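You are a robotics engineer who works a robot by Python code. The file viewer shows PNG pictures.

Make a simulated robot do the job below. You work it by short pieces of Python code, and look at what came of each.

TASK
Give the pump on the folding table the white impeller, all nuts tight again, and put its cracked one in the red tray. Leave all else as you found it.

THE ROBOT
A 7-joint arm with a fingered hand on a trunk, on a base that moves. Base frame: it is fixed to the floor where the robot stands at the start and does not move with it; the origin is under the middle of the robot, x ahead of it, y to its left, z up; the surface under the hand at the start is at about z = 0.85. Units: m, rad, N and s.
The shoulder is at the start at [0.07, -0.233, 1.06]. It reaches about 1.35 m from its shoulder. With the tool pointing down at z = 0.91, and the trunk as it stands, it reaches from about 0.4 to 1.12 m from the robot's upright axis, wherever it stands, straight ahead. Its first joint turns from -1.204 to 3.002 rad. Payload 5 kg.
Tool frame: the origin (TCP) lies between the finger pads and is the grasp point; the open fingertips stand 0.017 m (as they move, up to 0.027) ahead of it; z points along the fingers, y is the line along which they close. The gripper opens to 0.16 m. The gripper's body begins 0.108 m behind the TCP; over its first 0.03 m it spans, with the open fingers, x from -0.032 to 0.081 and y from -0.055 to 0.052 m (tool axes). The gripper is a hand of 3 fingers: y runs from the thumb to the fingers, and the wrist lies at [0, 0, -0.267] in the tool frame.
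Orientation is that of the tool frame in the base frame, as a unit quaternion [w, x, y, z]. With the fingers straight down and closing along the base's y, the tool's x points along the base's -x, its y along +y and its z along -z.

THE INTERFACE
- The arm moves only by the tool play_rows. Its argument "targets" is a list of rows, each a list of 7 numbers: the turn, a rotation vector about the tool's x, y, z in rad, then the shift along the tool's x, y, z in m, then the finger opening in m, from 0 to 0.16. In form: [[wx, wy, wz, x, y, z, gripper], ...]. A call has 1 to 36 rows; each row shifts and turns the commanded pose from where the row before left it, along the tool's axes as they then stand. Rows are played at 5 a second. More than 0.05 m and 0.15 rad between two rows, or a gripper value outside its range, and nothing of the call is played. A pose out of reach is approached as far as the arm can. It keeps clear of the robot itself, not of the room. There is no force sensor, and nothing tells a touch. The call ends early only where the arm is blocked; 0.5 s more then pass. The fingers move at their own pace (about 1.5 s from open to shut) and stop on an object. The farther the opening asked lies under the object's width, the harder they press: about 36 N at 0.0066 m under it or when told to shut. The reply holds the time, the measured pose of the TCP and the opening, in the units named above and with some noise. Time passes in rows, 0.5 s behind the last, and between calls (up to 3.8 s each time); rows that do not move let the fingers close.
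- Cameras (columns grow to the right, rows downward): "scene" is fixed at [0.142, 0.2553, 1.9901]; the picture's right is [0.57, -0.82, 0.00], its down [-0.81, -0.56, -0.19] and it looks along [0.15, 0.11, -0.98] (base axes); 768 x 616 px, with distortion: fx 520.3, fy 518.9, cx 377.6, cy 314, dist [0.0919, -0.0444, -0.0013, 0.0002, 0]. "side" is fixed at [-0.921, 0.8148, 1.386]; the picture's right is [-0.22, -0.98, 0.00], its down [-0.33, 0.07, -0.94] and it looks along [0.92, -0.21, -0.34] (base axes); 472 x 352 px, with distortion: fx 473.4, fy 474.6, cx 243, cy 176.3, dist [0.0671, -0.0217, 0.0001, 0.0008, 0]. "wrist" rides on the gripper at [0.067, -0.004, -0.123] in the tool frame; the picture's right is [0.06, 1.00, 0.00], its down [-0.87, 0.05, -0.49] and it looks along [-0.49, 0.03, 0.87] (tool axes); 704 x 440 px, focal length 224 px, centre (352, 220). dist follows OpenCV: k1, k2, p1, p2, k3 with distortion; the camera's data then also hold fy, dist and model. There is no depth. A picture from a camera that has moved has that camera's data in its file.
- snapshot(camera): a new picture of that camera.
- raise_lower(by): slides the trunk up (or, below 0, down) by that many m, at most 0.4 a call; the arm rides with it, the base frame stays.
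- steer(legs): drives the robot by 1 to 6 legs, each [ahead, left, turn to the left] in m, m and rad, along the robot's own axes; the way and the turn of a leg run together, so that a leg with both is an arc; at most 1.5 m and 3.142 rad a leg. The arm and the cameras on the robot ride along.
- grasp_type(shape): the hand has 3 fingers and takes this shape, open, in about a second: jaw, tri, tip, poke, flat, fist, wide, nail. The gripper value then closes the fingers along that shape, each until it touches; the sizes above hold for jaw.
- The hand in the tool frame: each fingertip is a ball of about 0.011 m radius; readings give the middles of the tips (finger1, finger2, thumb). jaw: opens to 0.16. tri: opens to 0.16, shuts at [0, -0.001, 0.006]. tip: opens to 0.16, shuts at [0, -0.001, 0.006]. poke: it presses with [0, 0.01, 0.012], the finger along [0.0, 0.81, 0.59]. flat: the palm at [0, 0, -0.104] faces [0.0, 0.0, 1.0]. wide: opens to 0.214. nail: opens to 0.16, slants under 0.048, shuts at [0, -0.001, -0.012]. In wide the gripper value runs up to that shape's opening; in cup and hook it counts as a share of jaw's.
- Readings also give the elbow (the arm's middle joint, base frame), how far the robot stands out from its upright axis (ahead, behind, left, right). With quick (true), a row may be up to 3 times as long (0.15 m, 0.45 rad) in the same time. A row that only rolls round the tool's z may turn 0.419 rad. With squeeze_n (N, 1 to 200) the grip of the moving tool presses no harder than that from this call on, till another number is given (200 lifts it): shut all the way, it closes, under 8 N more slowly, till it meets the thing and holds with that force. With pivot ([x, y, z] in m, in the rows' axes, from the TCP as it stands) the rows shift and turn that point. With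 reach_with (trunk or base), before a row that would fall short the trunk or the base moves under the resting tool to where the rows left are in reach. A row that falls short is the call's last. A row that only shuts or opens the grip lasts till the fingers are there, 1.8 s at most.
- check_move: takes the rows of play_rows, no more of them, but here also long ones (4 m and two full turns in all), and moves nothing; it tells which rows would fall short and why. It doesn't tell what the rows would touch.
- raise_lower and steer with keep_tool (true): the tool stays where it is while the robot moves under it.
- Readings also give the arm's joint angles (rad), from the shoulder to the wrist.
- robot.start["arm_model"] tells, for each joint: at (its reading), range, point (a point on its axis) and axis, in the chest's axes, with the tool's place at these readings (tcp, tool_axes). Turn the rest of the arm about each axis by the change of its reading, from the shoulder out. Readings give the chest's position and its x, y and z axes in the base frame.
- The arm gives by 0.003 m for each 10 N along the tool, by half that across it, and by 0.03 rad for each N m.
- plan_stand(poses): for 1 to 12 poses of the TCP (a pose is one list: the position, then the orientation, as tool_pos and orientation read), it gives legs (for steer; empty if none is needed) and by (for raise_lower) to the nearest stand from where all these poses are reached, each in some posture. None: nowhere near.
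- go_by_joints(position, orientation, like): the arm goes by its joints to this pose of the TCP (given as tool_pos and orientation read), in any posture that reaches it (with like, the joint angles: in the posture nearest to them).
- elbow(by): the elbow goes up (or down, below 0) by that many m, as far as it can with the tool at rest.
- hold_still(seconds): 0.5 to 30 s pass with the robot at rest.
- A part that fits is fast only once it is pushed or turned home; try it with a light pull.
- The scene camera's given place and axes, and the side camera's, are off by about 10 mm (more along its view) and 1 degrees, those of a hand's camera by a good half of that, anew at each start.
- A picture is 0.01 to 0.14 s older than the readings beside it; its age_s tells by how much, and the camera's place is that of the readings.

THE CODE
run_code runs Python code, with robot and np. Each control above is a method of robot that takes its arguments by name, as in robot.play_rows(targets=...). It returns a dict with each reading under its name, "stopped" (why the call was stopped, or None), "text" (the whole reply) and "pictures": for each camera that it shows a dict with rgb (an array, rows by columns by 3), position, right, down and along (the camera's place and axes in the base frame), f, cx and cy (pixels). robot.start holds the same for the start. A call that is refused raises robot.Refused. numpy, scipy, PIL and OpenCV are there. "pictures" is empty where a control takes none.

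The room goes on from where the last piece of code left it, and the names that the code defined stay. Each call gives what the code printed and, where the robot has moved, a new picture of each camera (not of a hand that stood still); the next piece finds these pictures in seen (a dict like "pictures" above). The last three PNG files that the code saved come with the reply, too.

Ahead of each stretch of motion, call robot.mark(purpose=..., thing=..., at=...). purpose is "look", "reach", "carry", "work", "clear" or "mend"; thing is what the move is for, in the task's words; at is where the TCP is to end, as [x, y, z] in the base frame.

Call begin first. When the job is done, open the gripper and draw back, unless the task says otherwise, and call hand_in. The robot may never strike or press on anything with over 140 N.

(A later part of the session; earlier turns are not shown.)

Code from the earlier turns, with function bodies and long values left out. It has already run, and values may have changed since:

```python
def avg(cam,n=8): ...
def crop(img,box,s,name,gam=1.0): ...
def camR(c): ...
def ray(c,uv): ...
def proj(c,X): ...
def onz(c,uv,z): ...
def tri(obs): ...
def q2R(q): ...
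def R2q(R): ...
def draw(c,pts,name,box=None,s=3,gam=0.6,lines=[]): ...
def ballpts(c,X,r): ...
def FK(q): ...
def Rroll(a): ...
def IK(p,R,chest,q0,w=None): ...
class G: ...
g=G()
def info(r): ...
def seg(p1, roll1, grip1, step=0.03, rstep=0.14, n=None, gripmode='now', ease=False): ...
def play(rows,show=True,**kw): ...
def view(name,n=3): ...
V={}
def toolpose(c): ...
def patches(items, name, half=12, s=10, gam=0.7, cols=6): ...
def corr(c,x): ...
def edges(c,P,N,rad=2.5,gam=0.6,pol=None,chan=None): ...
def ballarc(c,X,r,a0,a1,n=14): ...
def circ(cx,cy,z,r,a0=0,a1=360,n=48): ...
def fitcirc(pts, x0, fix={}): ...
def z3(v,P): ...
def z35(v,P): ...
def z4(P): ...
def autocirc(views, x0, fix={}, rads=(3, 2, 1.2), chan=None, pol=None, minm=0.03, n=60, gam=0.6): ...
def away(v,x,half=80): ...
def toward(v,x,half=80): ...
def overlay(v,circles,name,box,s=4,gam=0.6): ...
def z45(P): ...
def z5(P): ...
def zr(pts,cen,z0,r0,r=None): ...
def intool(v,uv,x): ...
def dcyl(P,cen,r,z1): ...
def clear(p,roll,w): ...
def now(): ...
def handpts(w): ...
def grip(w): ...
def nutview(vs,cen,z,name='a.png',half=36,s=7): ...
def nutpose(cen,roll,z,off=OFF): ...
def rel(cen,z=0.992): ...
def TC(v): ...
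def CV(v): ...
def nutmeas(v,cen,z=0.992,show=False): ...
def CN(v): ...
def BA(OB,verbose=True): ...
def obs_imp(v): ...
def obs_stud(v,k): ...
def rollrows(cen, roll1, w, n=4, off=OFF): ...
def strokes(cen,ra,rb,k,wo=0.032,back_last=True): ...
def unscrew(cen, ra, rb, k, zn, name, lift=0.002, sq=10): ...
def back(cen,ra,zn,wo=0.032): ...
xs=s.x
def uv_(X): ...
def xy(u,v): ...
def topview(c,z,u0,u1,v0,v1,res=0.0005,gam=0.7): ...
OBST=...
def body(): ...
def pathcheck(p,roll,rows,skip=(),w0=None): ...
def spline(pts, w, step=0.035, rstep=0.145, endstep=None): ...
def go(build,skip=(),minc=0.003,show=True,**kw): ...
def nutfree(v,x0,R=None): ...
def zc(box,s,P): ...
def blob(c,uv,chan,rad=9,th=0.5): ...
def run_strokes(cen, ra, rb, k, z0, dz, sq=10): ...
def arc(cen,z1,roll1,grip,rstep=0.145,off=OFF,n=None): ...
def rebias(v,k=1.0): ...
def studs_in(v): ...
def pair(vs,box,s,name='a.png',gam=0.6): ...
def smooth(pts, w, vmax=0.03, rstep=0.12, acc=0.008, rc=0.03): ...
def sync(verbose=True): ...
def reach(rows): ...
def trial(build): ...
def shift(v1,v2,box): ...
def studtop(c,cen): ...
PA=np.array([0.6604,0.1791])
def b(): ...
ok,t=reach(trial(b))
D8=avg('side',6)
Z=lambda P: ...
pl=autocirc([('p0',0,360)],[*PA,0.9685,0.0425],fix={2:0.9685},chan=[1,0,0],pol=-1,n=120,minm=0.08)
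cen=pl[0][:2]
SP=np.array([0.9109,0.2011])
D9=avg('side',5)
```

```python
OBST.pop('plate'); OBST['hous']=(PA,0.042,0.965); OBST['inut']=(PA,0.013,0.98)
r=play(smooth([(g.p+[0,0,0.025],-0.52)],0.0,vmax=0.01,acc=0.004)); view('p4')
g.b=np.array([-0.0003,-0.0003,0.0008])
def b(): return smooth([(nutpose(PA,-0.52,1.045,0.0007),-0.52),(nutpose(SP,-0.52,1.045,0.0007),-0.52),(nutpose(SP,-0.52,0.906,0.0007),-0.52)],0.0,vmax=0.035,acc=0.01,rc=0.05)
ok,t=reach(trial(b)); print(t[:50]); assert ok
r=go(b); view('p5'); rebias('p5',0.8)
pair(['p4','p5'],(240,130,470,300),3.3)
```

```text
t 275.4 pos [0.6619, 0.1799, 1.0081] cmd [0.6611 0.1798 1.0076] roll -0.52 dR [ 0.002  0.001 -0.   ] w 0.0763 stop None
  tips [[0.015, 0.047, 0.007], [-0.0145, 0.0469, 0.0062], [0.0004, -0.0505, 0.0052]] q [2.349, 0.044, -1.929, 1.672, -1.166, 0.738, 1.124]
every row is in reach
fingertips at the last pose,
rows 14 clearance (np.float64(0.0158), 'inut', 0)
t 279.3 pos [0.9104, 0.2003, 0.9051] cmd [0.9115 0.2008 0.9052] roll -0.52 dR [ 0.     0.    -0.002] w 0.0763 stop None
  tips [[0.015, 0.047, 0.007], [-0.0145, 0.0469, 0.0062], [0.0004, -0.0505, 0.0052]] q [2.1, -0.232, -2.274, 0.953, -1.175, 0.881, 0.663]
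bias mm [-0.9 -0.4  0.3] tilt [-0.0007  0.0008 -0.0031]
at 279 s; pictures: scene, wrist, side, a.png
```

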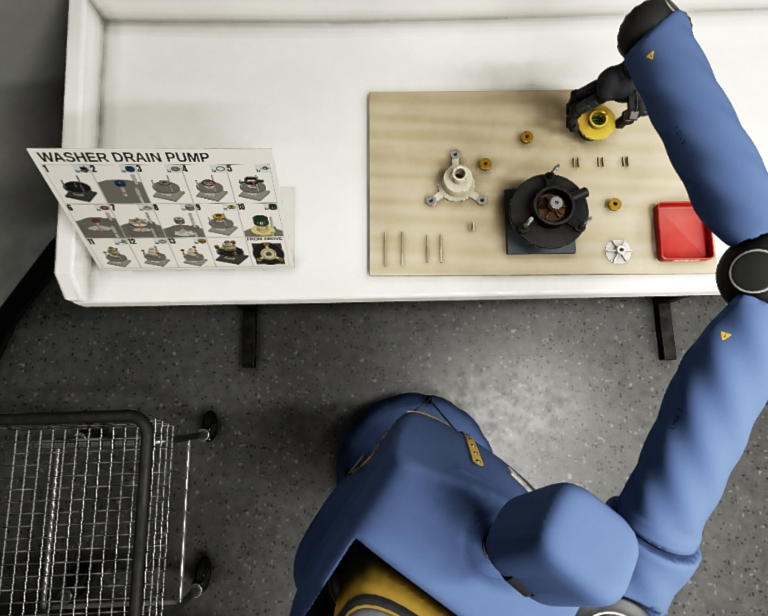

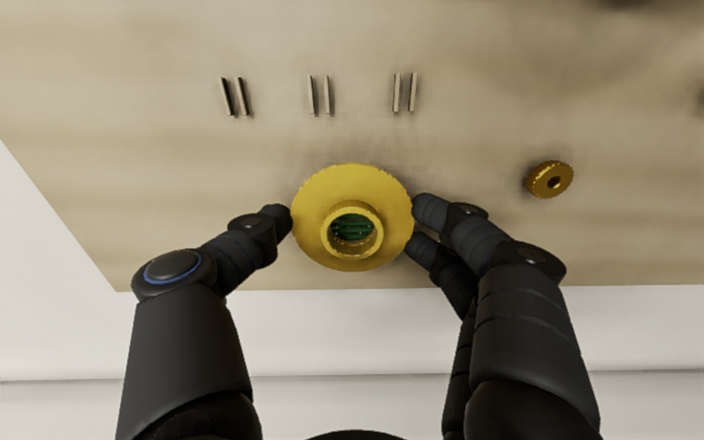

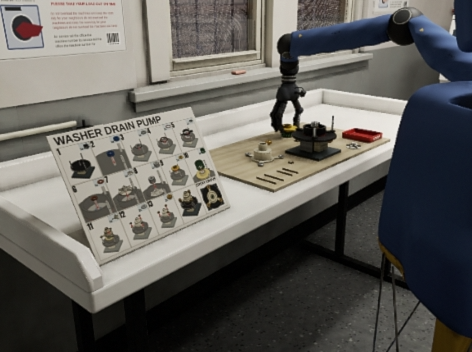

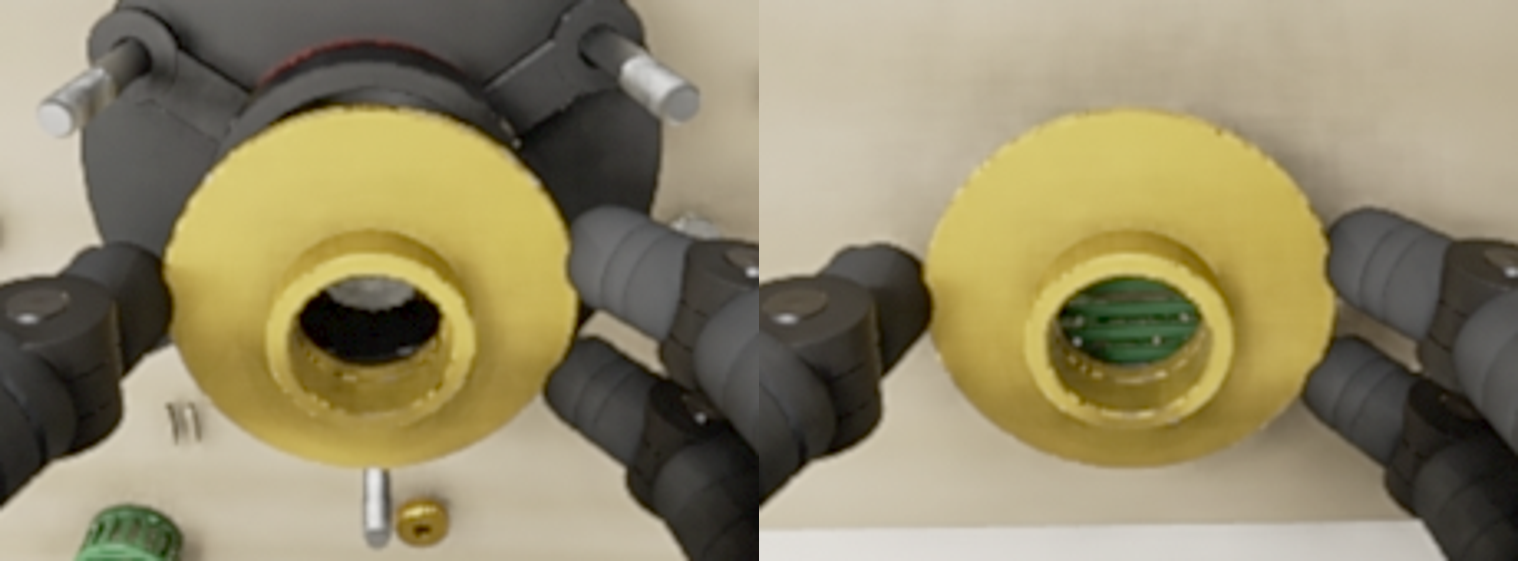

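```python
r=play(seg(np.r_[g.p[:2],0.8955-g.b[2]],-0.52,0.0,step=0.0025)); view('p6')
robot.mark(purpose='clear',thing='yellow plate of the pump',at=list(g.p+[0,0,0.05]))
r=play(seg(g.p,g.roll,0.096,n=3,gripmode='ramp')); view('p7',5)
S9=avg('scene',8)
OBST['plate']=(SP,0.0425,0.891); OBST['collar']=(SP,0.02,0.902)
robot.mark(purpose='reach',thing='impeller nut of the pump',at=list(nutpose(PA,1.2,0.983)))
g.b=np.array([0,0,0.0008])
def b(): return seg(g.p+[0,0,0.012],g.roll,0.096,n=1)+seg(g.p+[0,0,0.025],g.roll,0.096,n=1)+smooth([(g.p+[0,0,0.115],-0.25),(nutpose(PA,1.0,1.05),1.0),(nutpose(PA,1.2,1.018),1.2)],0.036,vmax=0.035,acc=0.02,rstep=0.14,rc=0.06)
ok,t=reach(trial(b)); print(t[:50]); assert ok
r=go(b); view('i0',5); rebias('i0',0.8)
pair(['p6','p7'],(260,140,450,290),3,'a.png'); crop(V['i0']['rgb'],(295,135,415,245),9,'b.png',0.55); crop(S9['rgb'],(525,175,590,235),14,'c.png',0.55)
```

```text
t 280.3 pos [0.9098, 0.1993, 0.8998] cmd [0.9115 0.2008 0.8952] roll -0.52 dR [ 0.     0.    -0.002] w 0.0762 stop None
  tips [[0.0151, 0.0472, 0.0061], [-0.0145, 0.0469, 0.0062], [0.0004, -0.0505, 0.0052]] q [2.089, -0.23, -2.271, 0.955, -1.169, 0.869, 0.667]
t 281.8 pos [0.911, 0.2019, 0.8959] cmd [0.9115 0.2008 0.8952] roll -0.52 dR [-0.001  0.002 -0.002] w 0.0944 stop None
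  tips [[0.0152, 0.0585, 0.0053], [-0.0152, 0.0584, 0.0056], [-0.0001, -0.0595, 0.0052]] q [2.087, -0.23, -2.269, 0.956, -1.169, 0.867, 0.668]
every row is in reach
fingertips at the last pose,
rows 17 clearance (np.float64(0.007), 'plate', 0)
t 286.3 pos [0.6593, 0.1782, 1.0158] cmd [0.6585 0.1784 1.0172] roll 1.2 dR [0.003 0.001 0.003] w 0.0374 stop None
  tips [[0.0154, 0.0279, 0.0059], [-0.0149, 0.0272, 0.0076], [0.0002, -0.0299, 0.0034]] q [2.321, 0.059, -1.871, 1.665, -1.241, 0.717, 2.81]
bias mm [ 0.1 -0.  -0.3] tilt [0.0037 0.0007 0.0026]
at 286 s; pictures: scene, wrist, side, a.png, b.png, c.png
```

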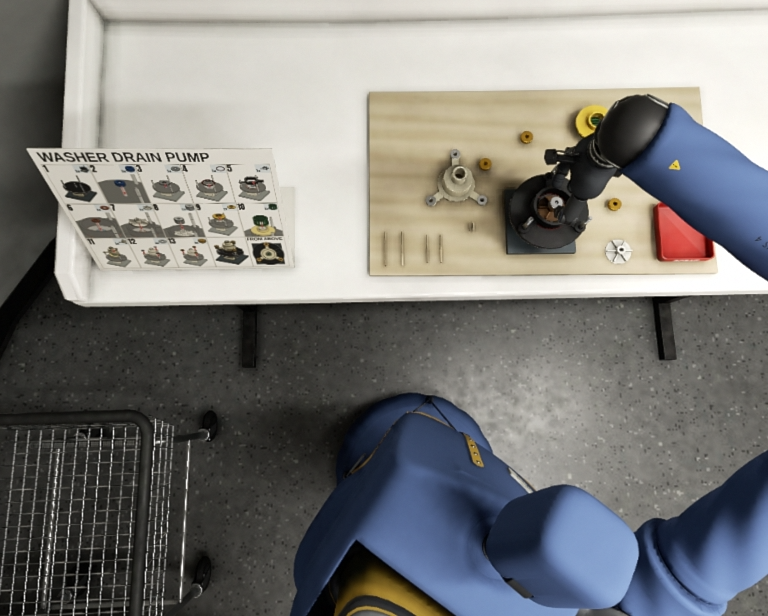

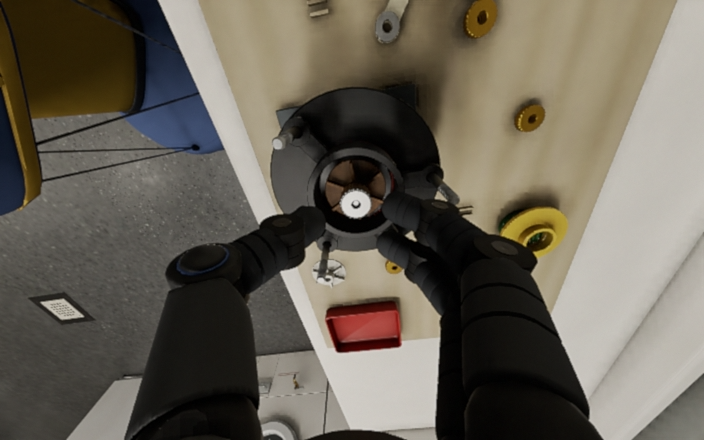

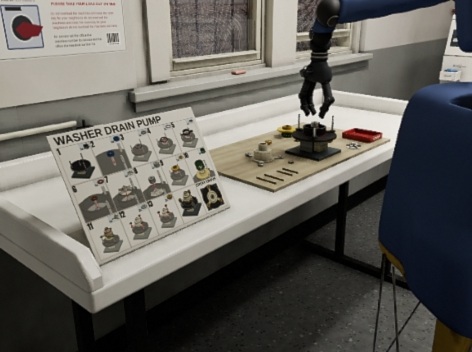

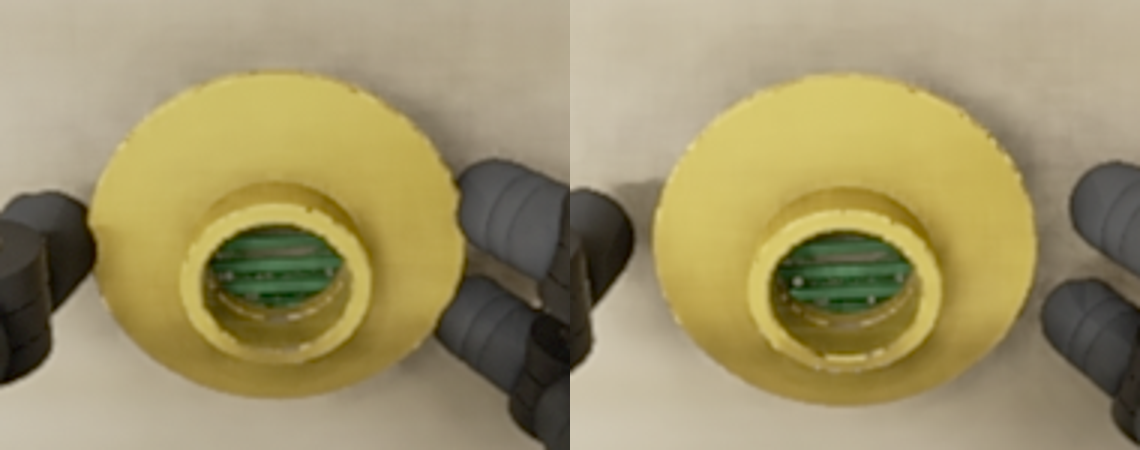

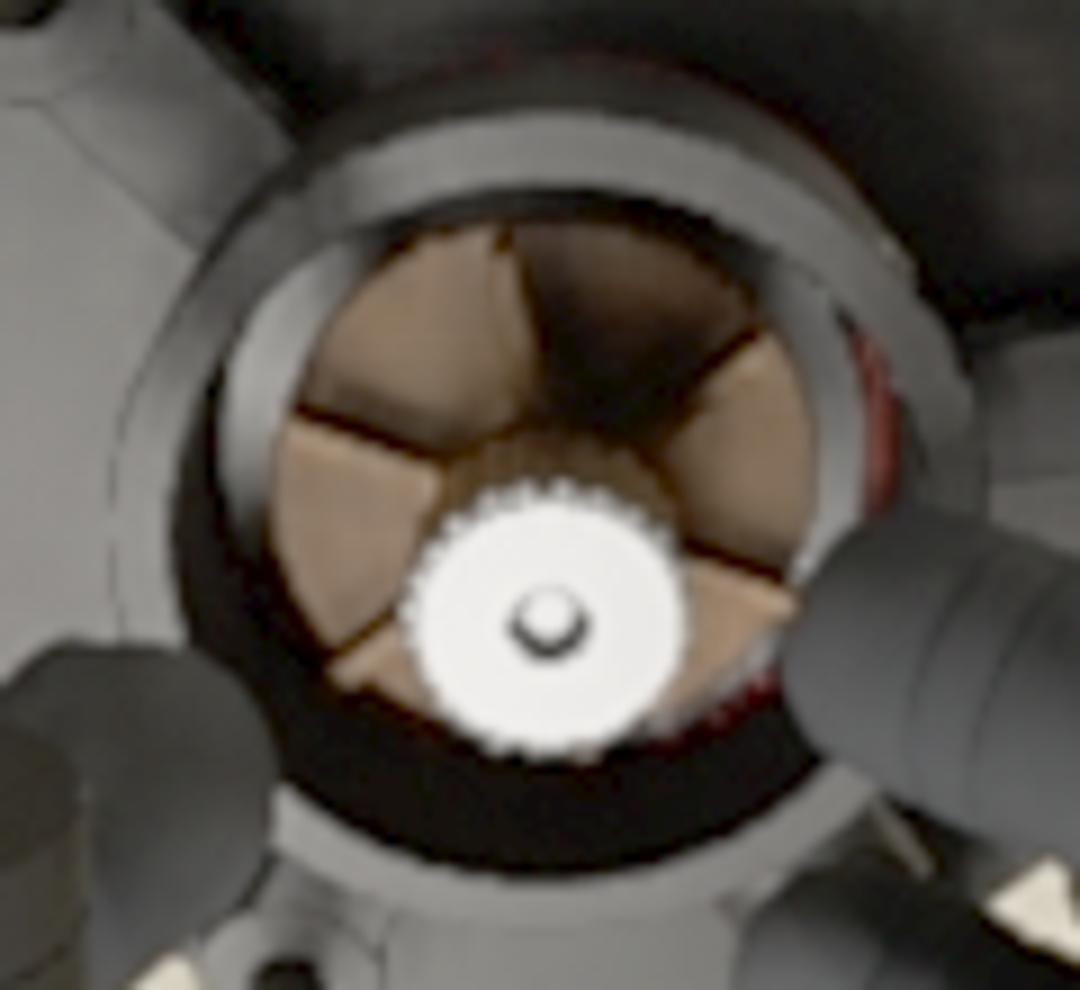

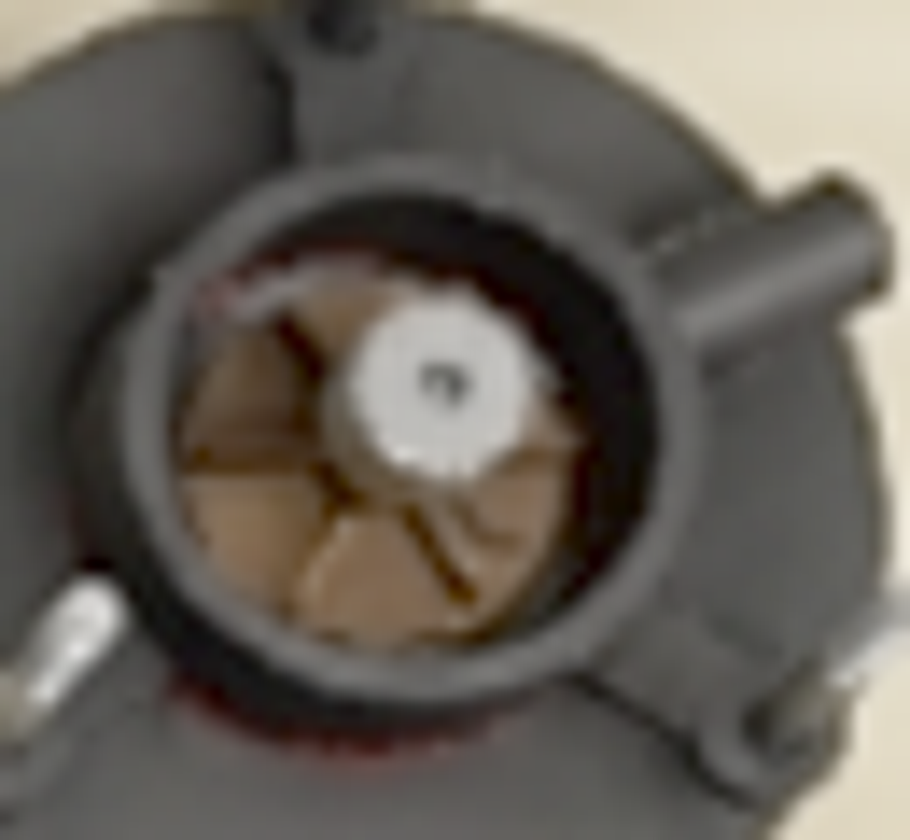

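```python
Z=lambda P: zc((295,135),9,P); ZS=lambda P: zc((525,175),14,P); SC9=corr(S9,xs)
nt=autocirc([('i0',0,360),('p0',0,360),('p1',0,360)],[*PA,0.98,0.003],pol=1,rads=(3,2,1.2),n=24,fix={3:0.003}); print('nut hole',nt)
for v in ('i0','p0','p1'): print(v,autocirc([(v,0,360)],[*PA,0.9797,0.003],pol=1,rads=(3,2,1.2),n=24,fix={2:0.9797})[0])
c=CV('i0'); cen=onz(c,Z([(548,627)])[0],0.9797)[:2]; print(cen)
print('housing in',zr([(c,Z([(540,190),(172,530),(540,873),(290,790),(850,760),(250,310),(830,300),(930,470)]))],cen,0.965,0.035))
print('housing out',zr([(c,Z([(540,112),(110,520),(190,270),(900,290),(988,480)]))],cen,0.965,0.042))
print('imp disc',zr([(c,Z([(560,222),(275,500),(330,330),(815,470),(750,300),(330,650),(420,240)]))],cen,0.945,0.027),zr([(c,Z([(560,222),(275,500),(330,330),(815,470),(750,300),(330,650),(420,240)]))],cen,0.945,0.027,0.0272))
print('nut low',zr([(c,Z([(550,425),(460,460),(640,460)]))],cen,0.965,0.0127,0.0127))
print('plate3',zr([(c,Z([(222,400),(260,290),(865,430)]))],cen,0.94,0.033))
print('plate on strainer',autocirc([('p7',0,360)],[*SP,0.893,0.0427],fix={3:0.0427},chan=[1,0,-1],pol=-1,n=120,minm=0.02), [shift('p2','p7',(325,200,380,258))])
print(autocirc([('p7',0,360),('i0',0,360)],[*SP,0.893,0.0427],chan=[1,0,-1],pol=-1,n=120,minm=0.02))
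```

```text
nut hole (array([0.661 , 0.1796, 0.9774, 0.003 ]), np.float64(0.43), 63)
i0 [0.6603 0.181  0.9797 0.0035]
p0 [0.6606 0.1791 0.9797 0.0033]
p1 [0.6593 0.1789 0.9797 0.0032]
[0.6605 0.1805]
housing in (array([0.6605, 0.1805, 0.966 , 0.0351]), np.float64(0.7737531960741721))
housing out (array([0.6605, 0.1805, 0.9655, 0.0409]), np.float64(0.5087170780049296))
imp disc (array([0.6605, 0.1805, 0.9489, 0.0275]), np.float64(0.5516421472814913)) (array([0.6605, 0.1805, 0.9486, 0.0272]), np.float64(0.7017916256345721))
nut low (array([0.6605, 0.1805, 0.9639, 0.0127]), np.float64(0.2110443687882317))
plate3 (array([0.6605, 0.1805, 0.938 , 0.0339]), np.float64(0.09654860799212045))
plate on strainer (array([0.9123, 0.2019, 0.8895, 0.0427]), np.float64(0.3), 111) [(array([-0.39,  3.38]), 0.629)]
(array([0.9126, 0.202 , 0.8888, 0.0429]), np.float64(0.48), 169)
at 286 s; pictures: none, as the robot has not moved
```

```python
PA=np.array([0.6603,0.1795]); OBST['hous']=(PA,0.042,0.955)
r=go(lambda: smooth([(nutpose(PA,1.2,0.9835),1.2)],0.029,vmax=0.012,acc=0.006),skip=('inut',),minc=0.001); view('i1',5); rebias('i1',0.6)
def hole(v,cen,z,r=0.0032,rads=(3,2,1.2)):
    x,e,n=autocirc([(v,0,360)],[*cen,z,r],pol=1,rads=rads,n=24,fix={2:z}); p,R=TC(v); d=R.T@(x[:3]-p); print(v,'hole',x,e,'in tool',(d*1000).round(1)); return x,d
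hole('i1',PA,0.9797)
robot.mark(purpose='work',thing='impeller nut of the pump',at=list(nutpose(PA,-4.5,0.985)))
r=play(grip(0.0)+arc(PA,0.9835,-0.52,0.0,rstep=0.25),squeeze_n=11,quick=True); view('i2',5); hole('i2',PA,0.9797)
patches([(V[v],(355,222),v) for v in ('i1','i2')],'a.png',half=55,s=6,gam=0.55)
```

```text
rows 5 clearance (np.float64(0.0051), 'A', 4)
t 287.6 pos [0.6594, 0.1769, 0.9858] cmd [0.6583 0.1788 0.9838] roll 1.2 dR [0.004 0.002 0.003] w 0.0313 stop None
  tips [[0.0147, 0.0248, 0.0065], [-0.015, 0.0256, 0.0056], [-0.0003, -0.0268, 0.0039]] q [2.285, 0.061, -1.88, 1.695, -1.213, 0.672, 2.841]
bias mm [ 1.1 -0.8  0.4] tilt [0.0037 0.0014 0.0027]
i1 hole [0.6613 0.1804 0.9797 0.0034] 0.15 in tool [2.2 2.3 5. ]
t 290.3 pos [0.6623, 0.1783, 0.9842] cmd [0.6602 0.1786 0.9831] roll -0.52 dR [ 0.003 -0.003  0.   ] w 0.0165 stop None
  tips [[0.0148, 0.0179, 0.0054], [-0.0153, 0.0159, 0.0063], [-0.0002, -0.0199, 0.0041]] q [2.447, 0.0, -2.1, 1.728, -0.902, 0.78, 1.243]
i2 hole [0.6607 0.1793 0.9797 0.0034] 0.24 in tool [0.9 2.  4.4]
at 290 s; pictures: scene, wrist, side, a.png
```

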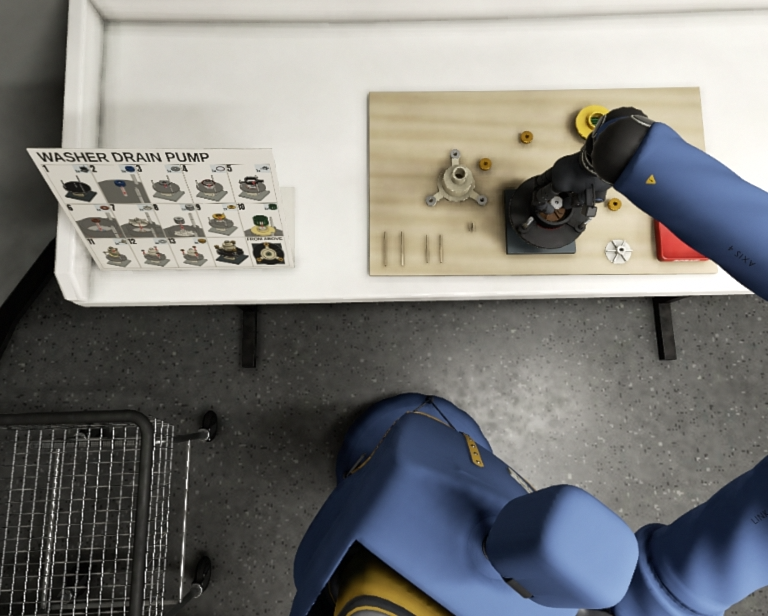

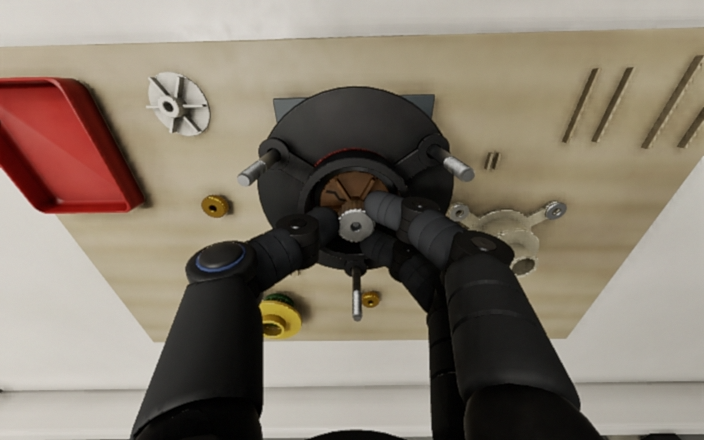

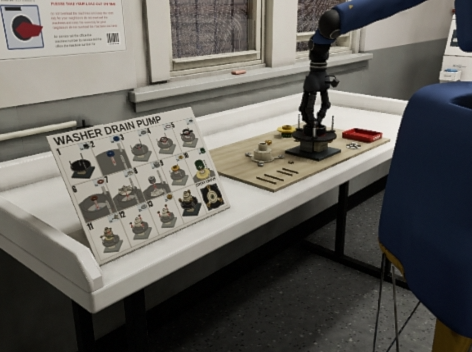

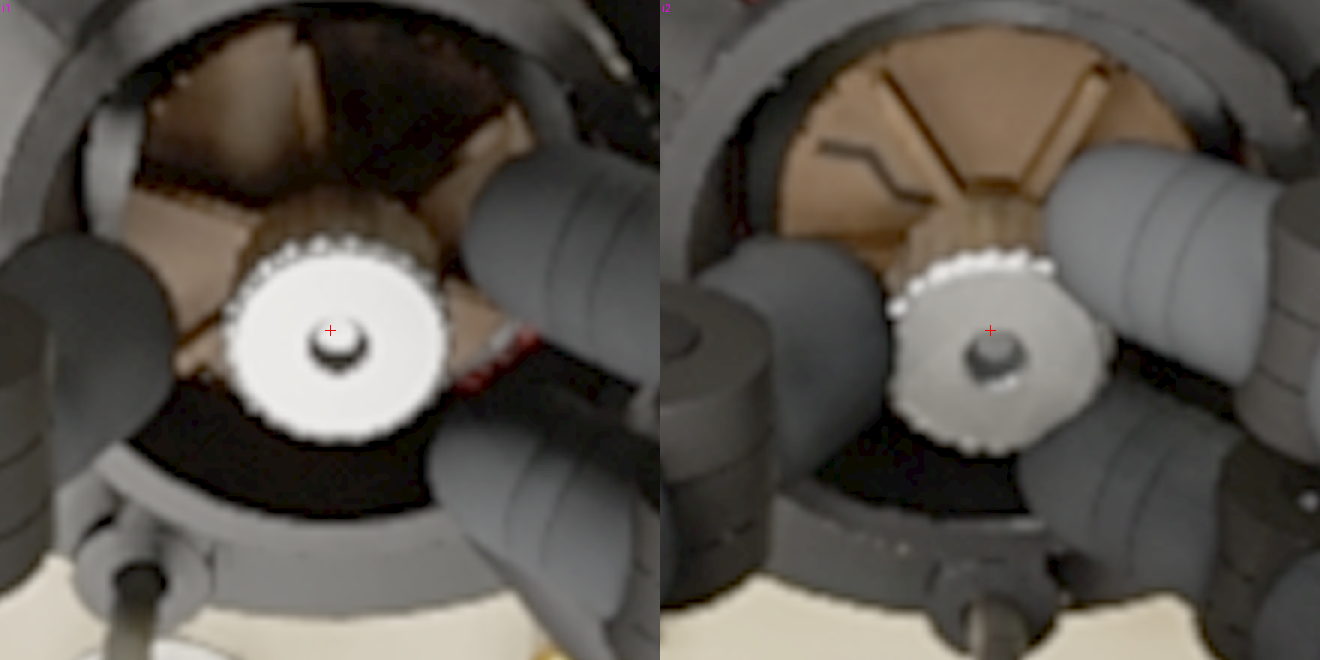

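```python
r=play(arc(PA,0.9842,-4.45,0.0,rstep=0.33),quick=True); view('i3',3); hole('i3',PA,0.9803)
r=play(grip(0.029)+arc(PA,0.9845,1.2,0.029,rstep=0.41),quick=True); view('i4',5); hole('i4',PA,0.9806)
patches([(V[v],(355,224),v) for v in ('i1','i3','i4')],'a.png',half=30,s=8,gam=0.7)
```

```text
t 293.1 pos [0.6573, 0.1796, 0.9842] cmd [0.6573 0.1808 0.9838] roll -4.45 dR [-0.    -0.003  0.004] w 0.0186 stop None
  tips [[0.015, 0.0179, 0.006], [-0.0149, 0.0171, 0.0067], [0.0007, -0.0185, 0.0033]] q [2.684, -0.171, -2.442, 1.772, -0.278, 0.888, -2.4]
i3 hole [0.6611 0.1803 0.9803 0.0034] 0.11 in tool [1.1 3.4 4.5]
t 297.3 pos [0.6563, 0.1793, 0.9853] cmd [0.6574 0.1796 0.9841] roll 1.2 dR [ 0.004  0.002 -0.005] w 0.0296 stop None
  tips [[0.0156, 0.0246, 0.0059], [-0.0152, 0.0257, 0.0061], [-0.0002, -0.0265, 0.005]] q [2.155, 0.082, -1.71, 1.667, -1.421, 0.569, 2.793]
i4 hole [0.6601 0.1814 0.9806 0.0035] 0.18 in tool [0.9 3.6 4.2]
at 297 s; pictures: scene, wrist, side, a.png
```

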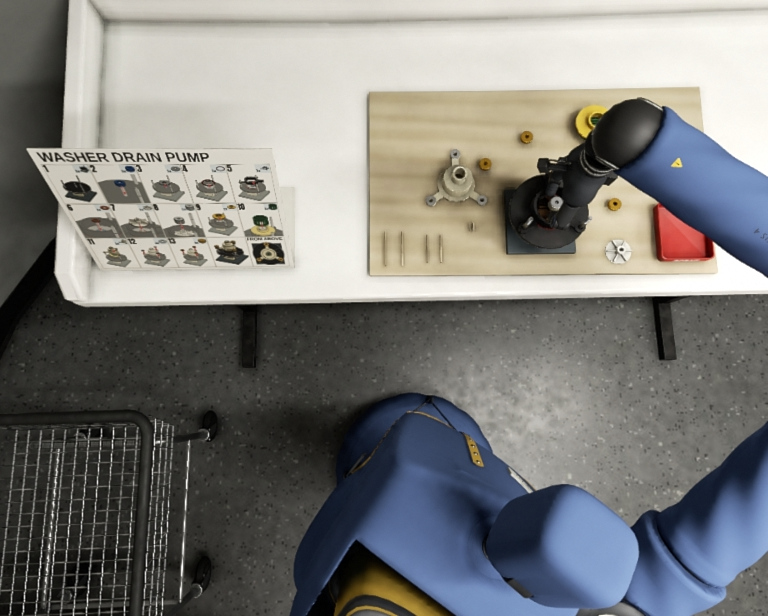

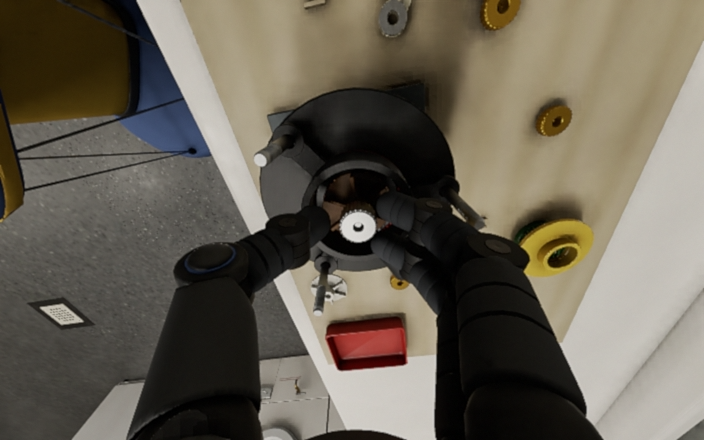

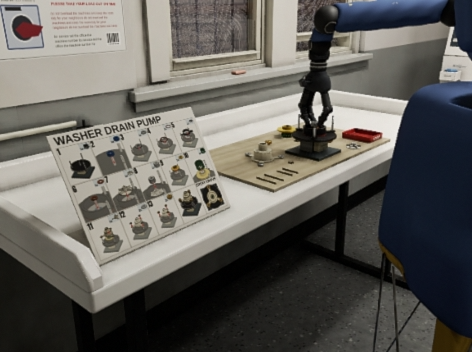

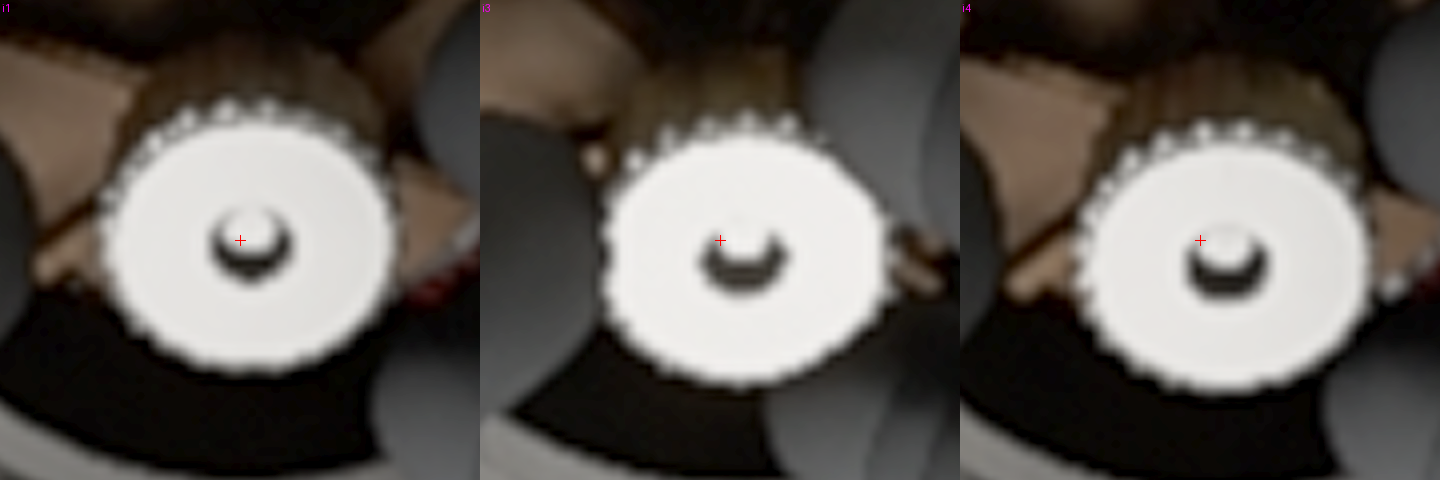

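```python
PA=np.array([0.6606,0.1798]); g.b=np.array([0.0,-0.0005,0.0006])
r=play(seg(nutpose(PA,1.2,0.9845),1.2,0.029,n=1)+grip(0.0)+arc(PA,0.9855,-4.45,0.0,rstep=0.36),squeeze_n=10,quick=True)
r=play(grip(0.029)+arc(PA,0.9855,1.2,0.029,rstep=0.41),quick=True); view('i5',3); hole('i5',PA,0.9815)
r=play(grip(0.0)+arc(PA,0.9863,-3.4,0.0,rstep=0.36)+arc(PA,0.9895,-4.45,0.0,rstep=0.36),squeeze_n=10,quick=True); view('i6',3); hole('i6',PA,0.9825)
patches([(V[v],(355,224),v) for v in ('i4','i5','i6')],'a.png',half=30,s=8,gam=0.7)
```

```text
t 302.0 pos [0.6593, 0.1794, 0.9858] cmd [0.6587 0.1808 0.9849] roll -4.45 dR [-0.007  0.002 -0.001] w 0.0172 stop None
  tips [[0.0148, 0.0165, 0.0061], [-0.0148, 0.0152, 0.0051], [0.0, -0.0211, 0.0029]] q [2.698, -0.19, -2.471, 1.766, -0.225, 0.902, -2.372]
t 306.2 pos [0.6598, 0.179, 0.9857] cmd [0.6587 0.1796 0.9849] roll 1.2 dR [ 0.006  0.001 -0.005] w 0.0295 stop None
  tips [[0.0148, 0.0252, 0.0055], [-0.0156, 0.0254, 0.0067], [0.0005, -0.0264, 0.0042]] q [2.175, 0.08, -1.733, 1.665, -1.395, 0.583, 2.796]
i5 hole [0.661  0.1809 0.9815 0.0034] 0.2 in tool [1.1 1.6 4.7]
t 310.5 pos [0.6584, 0.1803, 0.9876] cmd [0.6587 0.1808 0.9889] roll -4.45 dR [-0.004  0.002  0.001] w 0.0135 stop None
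  tips [[0.0152, 0.017, 0.0063], [-0.0164, 0.017, 0.0072], [-0.0004, -0.0202, 0.0042]] q [2.698, -0.187, -2.463, 1.765, -0.236, 0.904, -2.381]
i6 hole [0.6616 0.1813 0.9825 0.0033] 0.2 in tool [0.9 2.5 5.1]
at 310 s; pictures: scene, wrist, side, a.png
```

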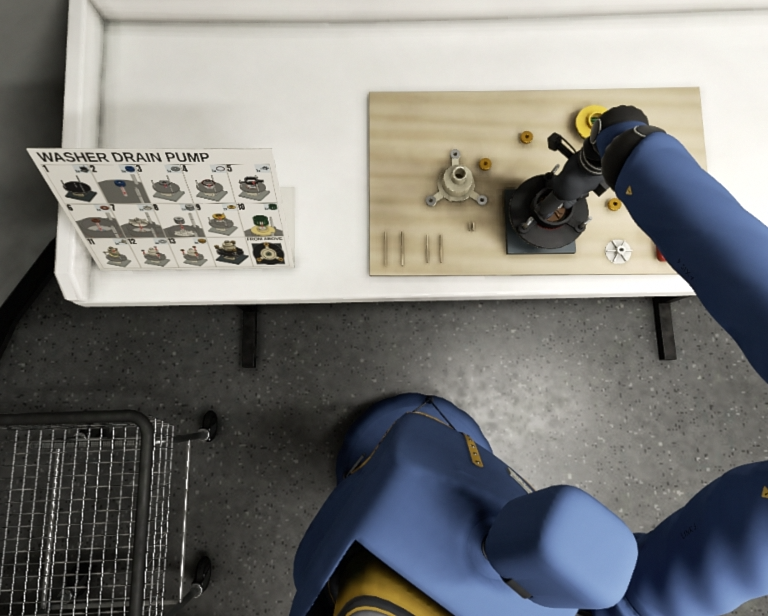

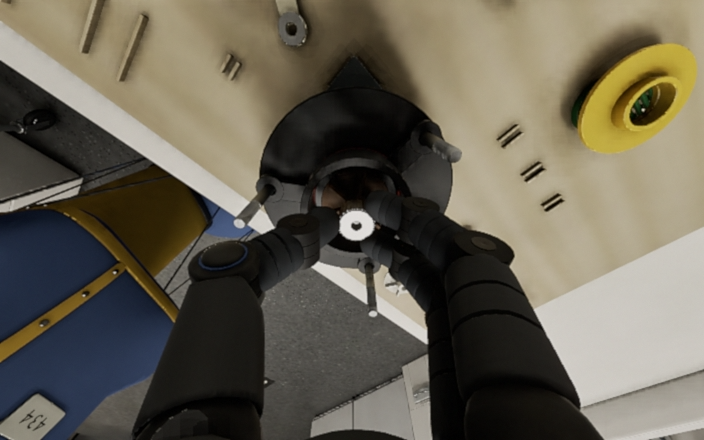

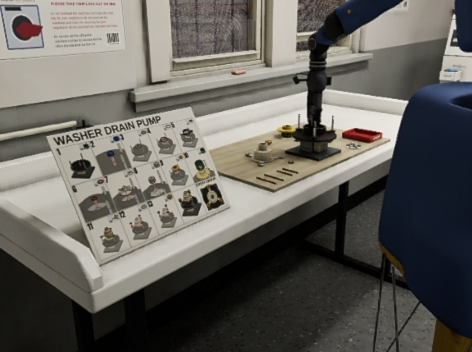

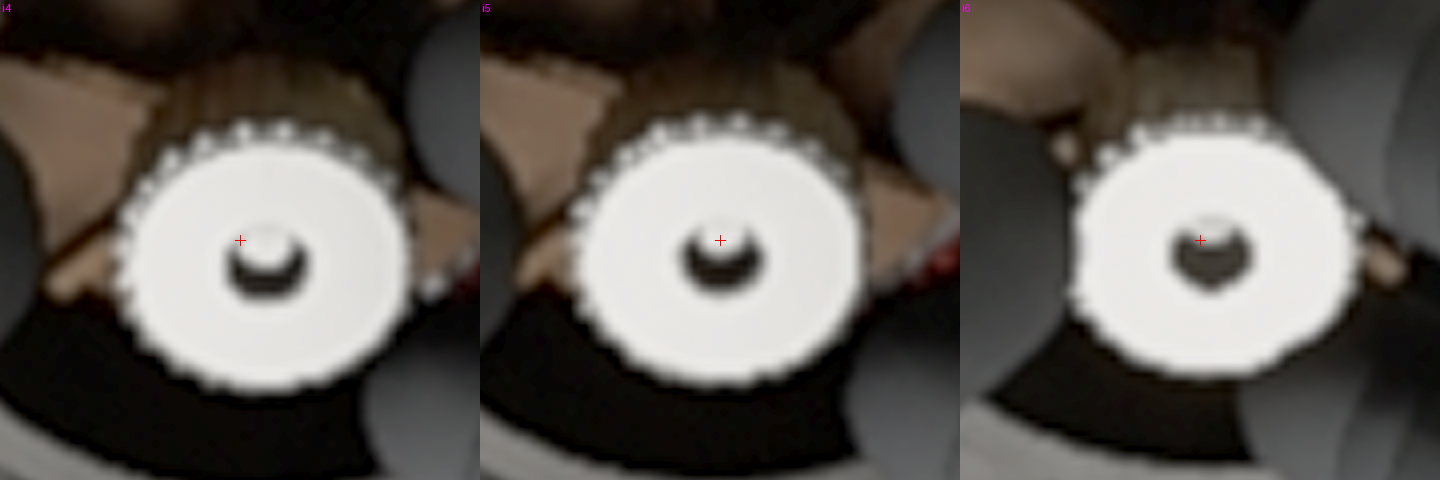

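```python
r=play(seg(g.p+[0,0,0.003],g.roll,0.0,n=2)); view('i7',3); hole('i7',PA,0.9828); print(TC('i6')[0],TC('i7')[0])
patches([(V[v],(355,224),v) for v in ('i6','i7')],'a.png',half=30,s=8,gam=0.7)
```

```text
t 311.4 pos [0.6585, 0.1804, 0.9912] cmd [0.6587 0.1808 0.9919] roll -4.45 dR [-0.001  0.002 -0.003] w 0.0131 stop None
  tips [[0.0152, 0.017, 0.0063], [-0.0164, 0.017, 0.0072], [-0.0004, -0.0202, 0.0042]] q [2.681, -0.162, -2.428, 1.761, -0.305, 0.904, -2.409]
i7 hole [0.6615 0.1802 0.9828 0.0032] 0.12 in tool [0.6 2.2 9.1]
[0.659  0.181  0.9876] [0.6592 0.1803 0.9919]
at 311 s; pictures: scene, wrist, side, a.png
```

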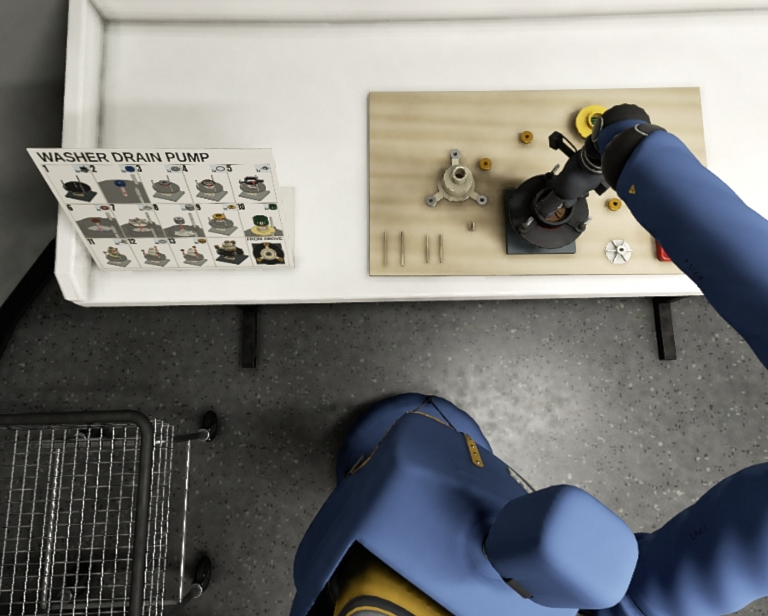

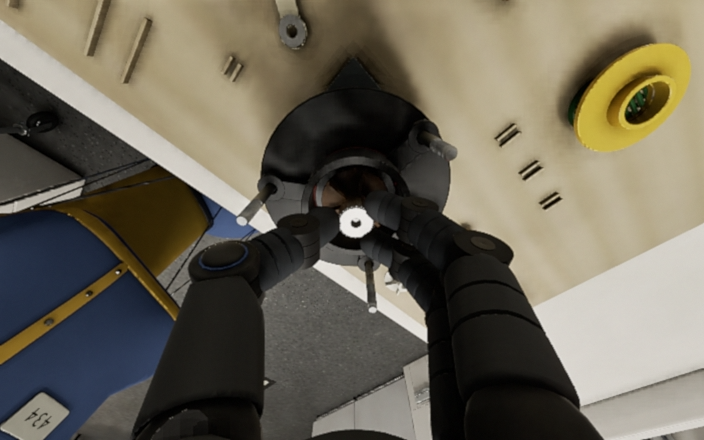

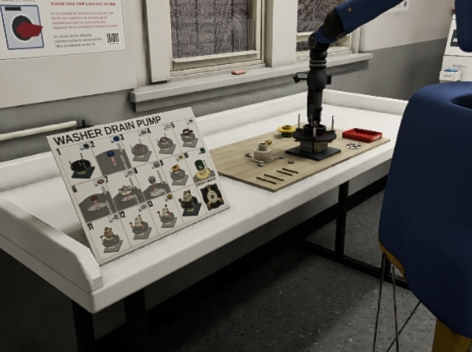

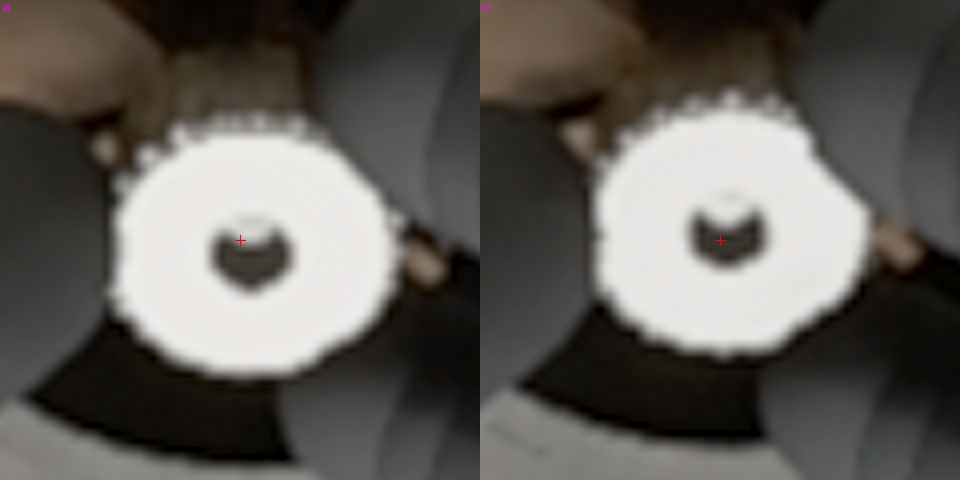

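```python
r=play(grip(0.029)+seg(nutpose(PA,-4.1,0.987),-4.1,0.029,n=1)+arc(PA,0.9868,0.5,0.029,rstep=0.41),quick=True); view('i8',3); hole('i8',PA,0.9828)
r=play(grip(0.0)+arc(PA,0.9872,-2.1,0.0,rstep=0.36)+arc(PA,0.991,-2.6,0.0,rstep=0.25),squeeze_n=10,quick=True); view('i9',3); hole('i9',PA,0.984)
patches([(V[v],(355,224),v) for v in ('i8','i9')],'a.png',half=30,s=8,gam=0.7)
```

```text
t 315.5 pos [0.6597, 0.1783, 0.9877] cmd [0.6596 0.1785 0.9862] roll 0.5 dR [ 0.004  0.001 -0.011] w 0.0287 stop None
  tips [[0.0152, 0.0259, 0.0066], [-0.0149, 0.0253, 0.0067], [0.0004, -0.0256, 0.0052]] q [2.194, 0.08, -1.754, 1.669, -1.372, 0.599, 2.103]
i8 hole [0.6595 0.1801 0.9828 0.0032] 0.16 in tool [0.8 1.8 5.8]
t 318.9 pos [0.6609, 0.1811, 0.9922] cmd [0.6616 0.182  0.9904] roll -2.6 dR [-0.001  0.002  0.003] w 0.0166 stop None
  tips [[0.0152, 0.0159, 0.0056], [-0.0159, 0.0177, 0.006], [0.0002, -0.0199, 0.0037]] q [2.506, -0.035, -2.171, 1.723, -0.789, 0.834, -0.796]
i9 hole [0.6593 0.1801 0.984  0.0029] 0.24 in tool [-1.2  2.3  8.3]
at 319 s; pictures: scene, wrist, side, a.png
```

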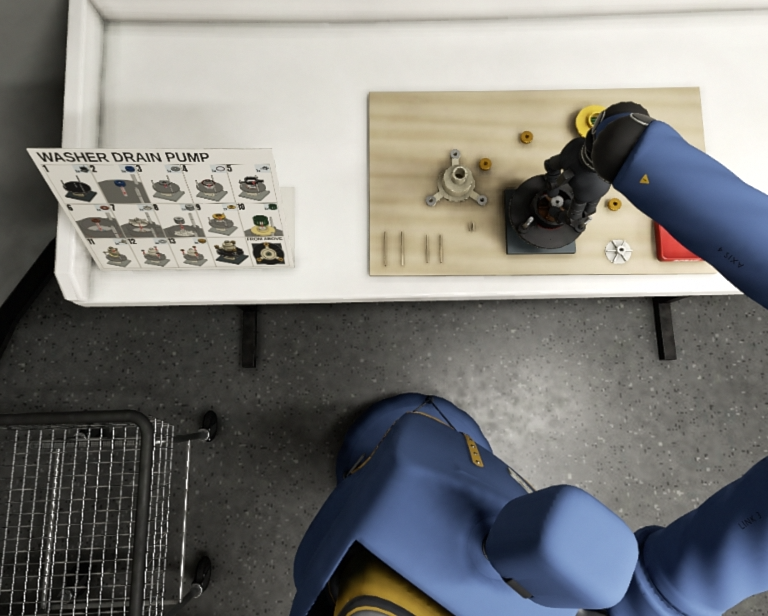

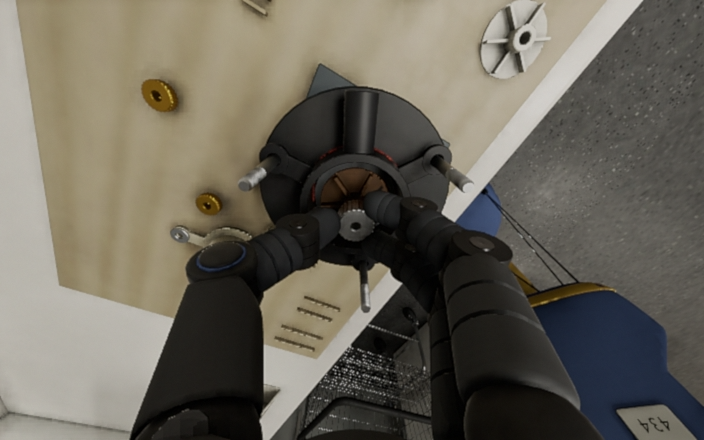

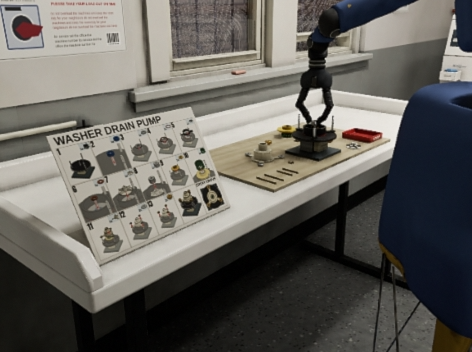

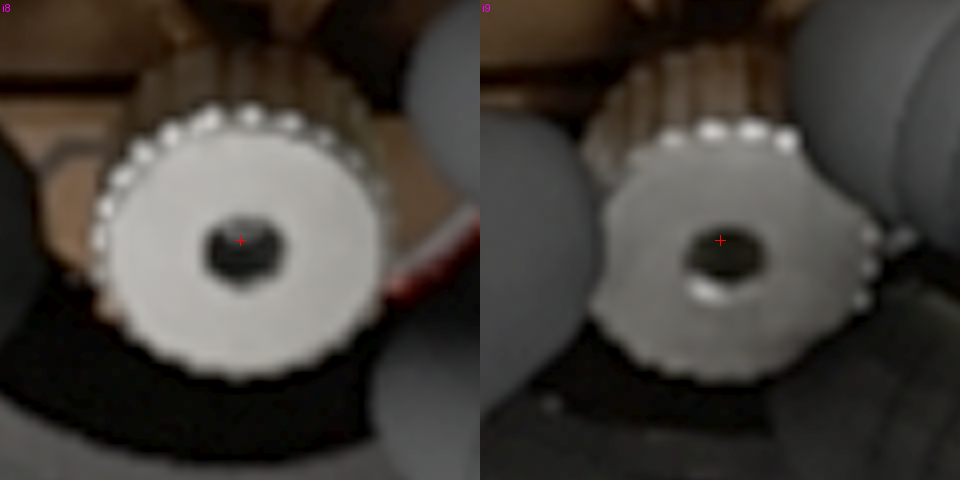

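```python
OBST.pop('inut'); IP=xy(0.255,0.115)
robot.mark(purpose='carry',thing='impeller nut of the pump',at=list(nutpose(IP,-2.2,0.882)))
r=play(seg(g.p+[0,0,0.018],g.roll,0.0,step=0.005)); view('i10',5)
def b(): return smooth([(g.p+[0,0,0.035],-2.6),(nutpose(IP,-2.3,1.03),-2.3),(nutpose(IP,-2.2,0.89),-2.2)],0.0,vmax=0.04,acc=0.012,rc=0.07)
ok,t=reach(trial(b)); print(t[:50]); assert ok
r=go(b); view('i11'); rebias('i11',0.8)
r=play(seg(np.r_[g.p[:2],0.8815-g.b[2]],g.roll,0.0,step=0.003)); view('i12')
robot.mark(purpose='clear',thing='impeller nut of the pump',at=list(g.p+[0,0,0.03]))
r=play(grip(0.03)); view('i13',5)
S10=avg('scene',10); D10=avg('side',10)
patches([(V[v],(355,222),v) for v in ('i10','i11','i12','i13')],'a.png',half=36,s=5,gam=0.6)
crop(S10['rgb'],(530,180,580,228),18,'b.png',0.6); crop(D10['rgb'],(292,108,342,145),16,'c.png',0.5)
```

```text
t 319.9 pos [0.661, 0.182, 1.0108] cmd [0.6616 0.182  1.0084] roll -2.6 dR [-0.001  0.002 -0.005] w 0.0166 stop None
  tips [[0.0152, 0.0159, 0.0056], [-0.0159, 0.0177, 0.006], [0.0002, -0.0199, 0.0037]] q [2.524, -0.031, -2.166, 1.709, -0.799, 0.862, -0.801]
every row is in reach
fingertips at the last pose,
rows 13 clearance (np.float64(0.0173), 'C', 0)
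t 322.9 pos [0.9002, 0.034, 0.8918] cmd [0.9    0.0352 0.8894] roll -2.2 dR [-0.005 -0.002 -0.001] w 0.0166 stop None
  tips [[0.0152, 0.0159, 0.0056], [-0.0159, 0.0177, 0.006], [0.0002, -0.0199, 0.0037]] q [2.145, 0.063, -2.246, 1.286, -1.127, 0.714, -1.011]
bias mm [ 0.5 -1.1  1. ] tilt [-0.0055 -0.001  -0.0022]
t 323.9 pos [0.9001, 0.0334, 0.8823] cmd [0.9    0.0352 0.8805] roll -2.2 dR [-0.003 -0.001 -0.001] w 0.0166 stop None
  tips [[0.0152, 0.0159, 0.0056], [-0.0159, 0.0177, 0.006], [0.0002, -0.0199, 0.0037]] q [2.136, 0.065, -2.244, 1.29, -1.121, 0.703, -1.005]
t 325.1 pos [0.9001, 0.0333, 0.882] cmd [0.9    0.0352 0.8805] roll -2.2 dR [-0.003 -0.001 -0.001] w 0.0312 stop None
  tips [[0.0153, 0.0257, 0.006], [-0.0147, 0.0245, 0.0057], [-0.0001, -0.027, 0.0054]] q [2.136, 0.065, -2.244, 1.29, -1.121, 0.703, -1.005]
at 325 s; pictures: scene, wrist, side, a.png, b.png, c.png
```

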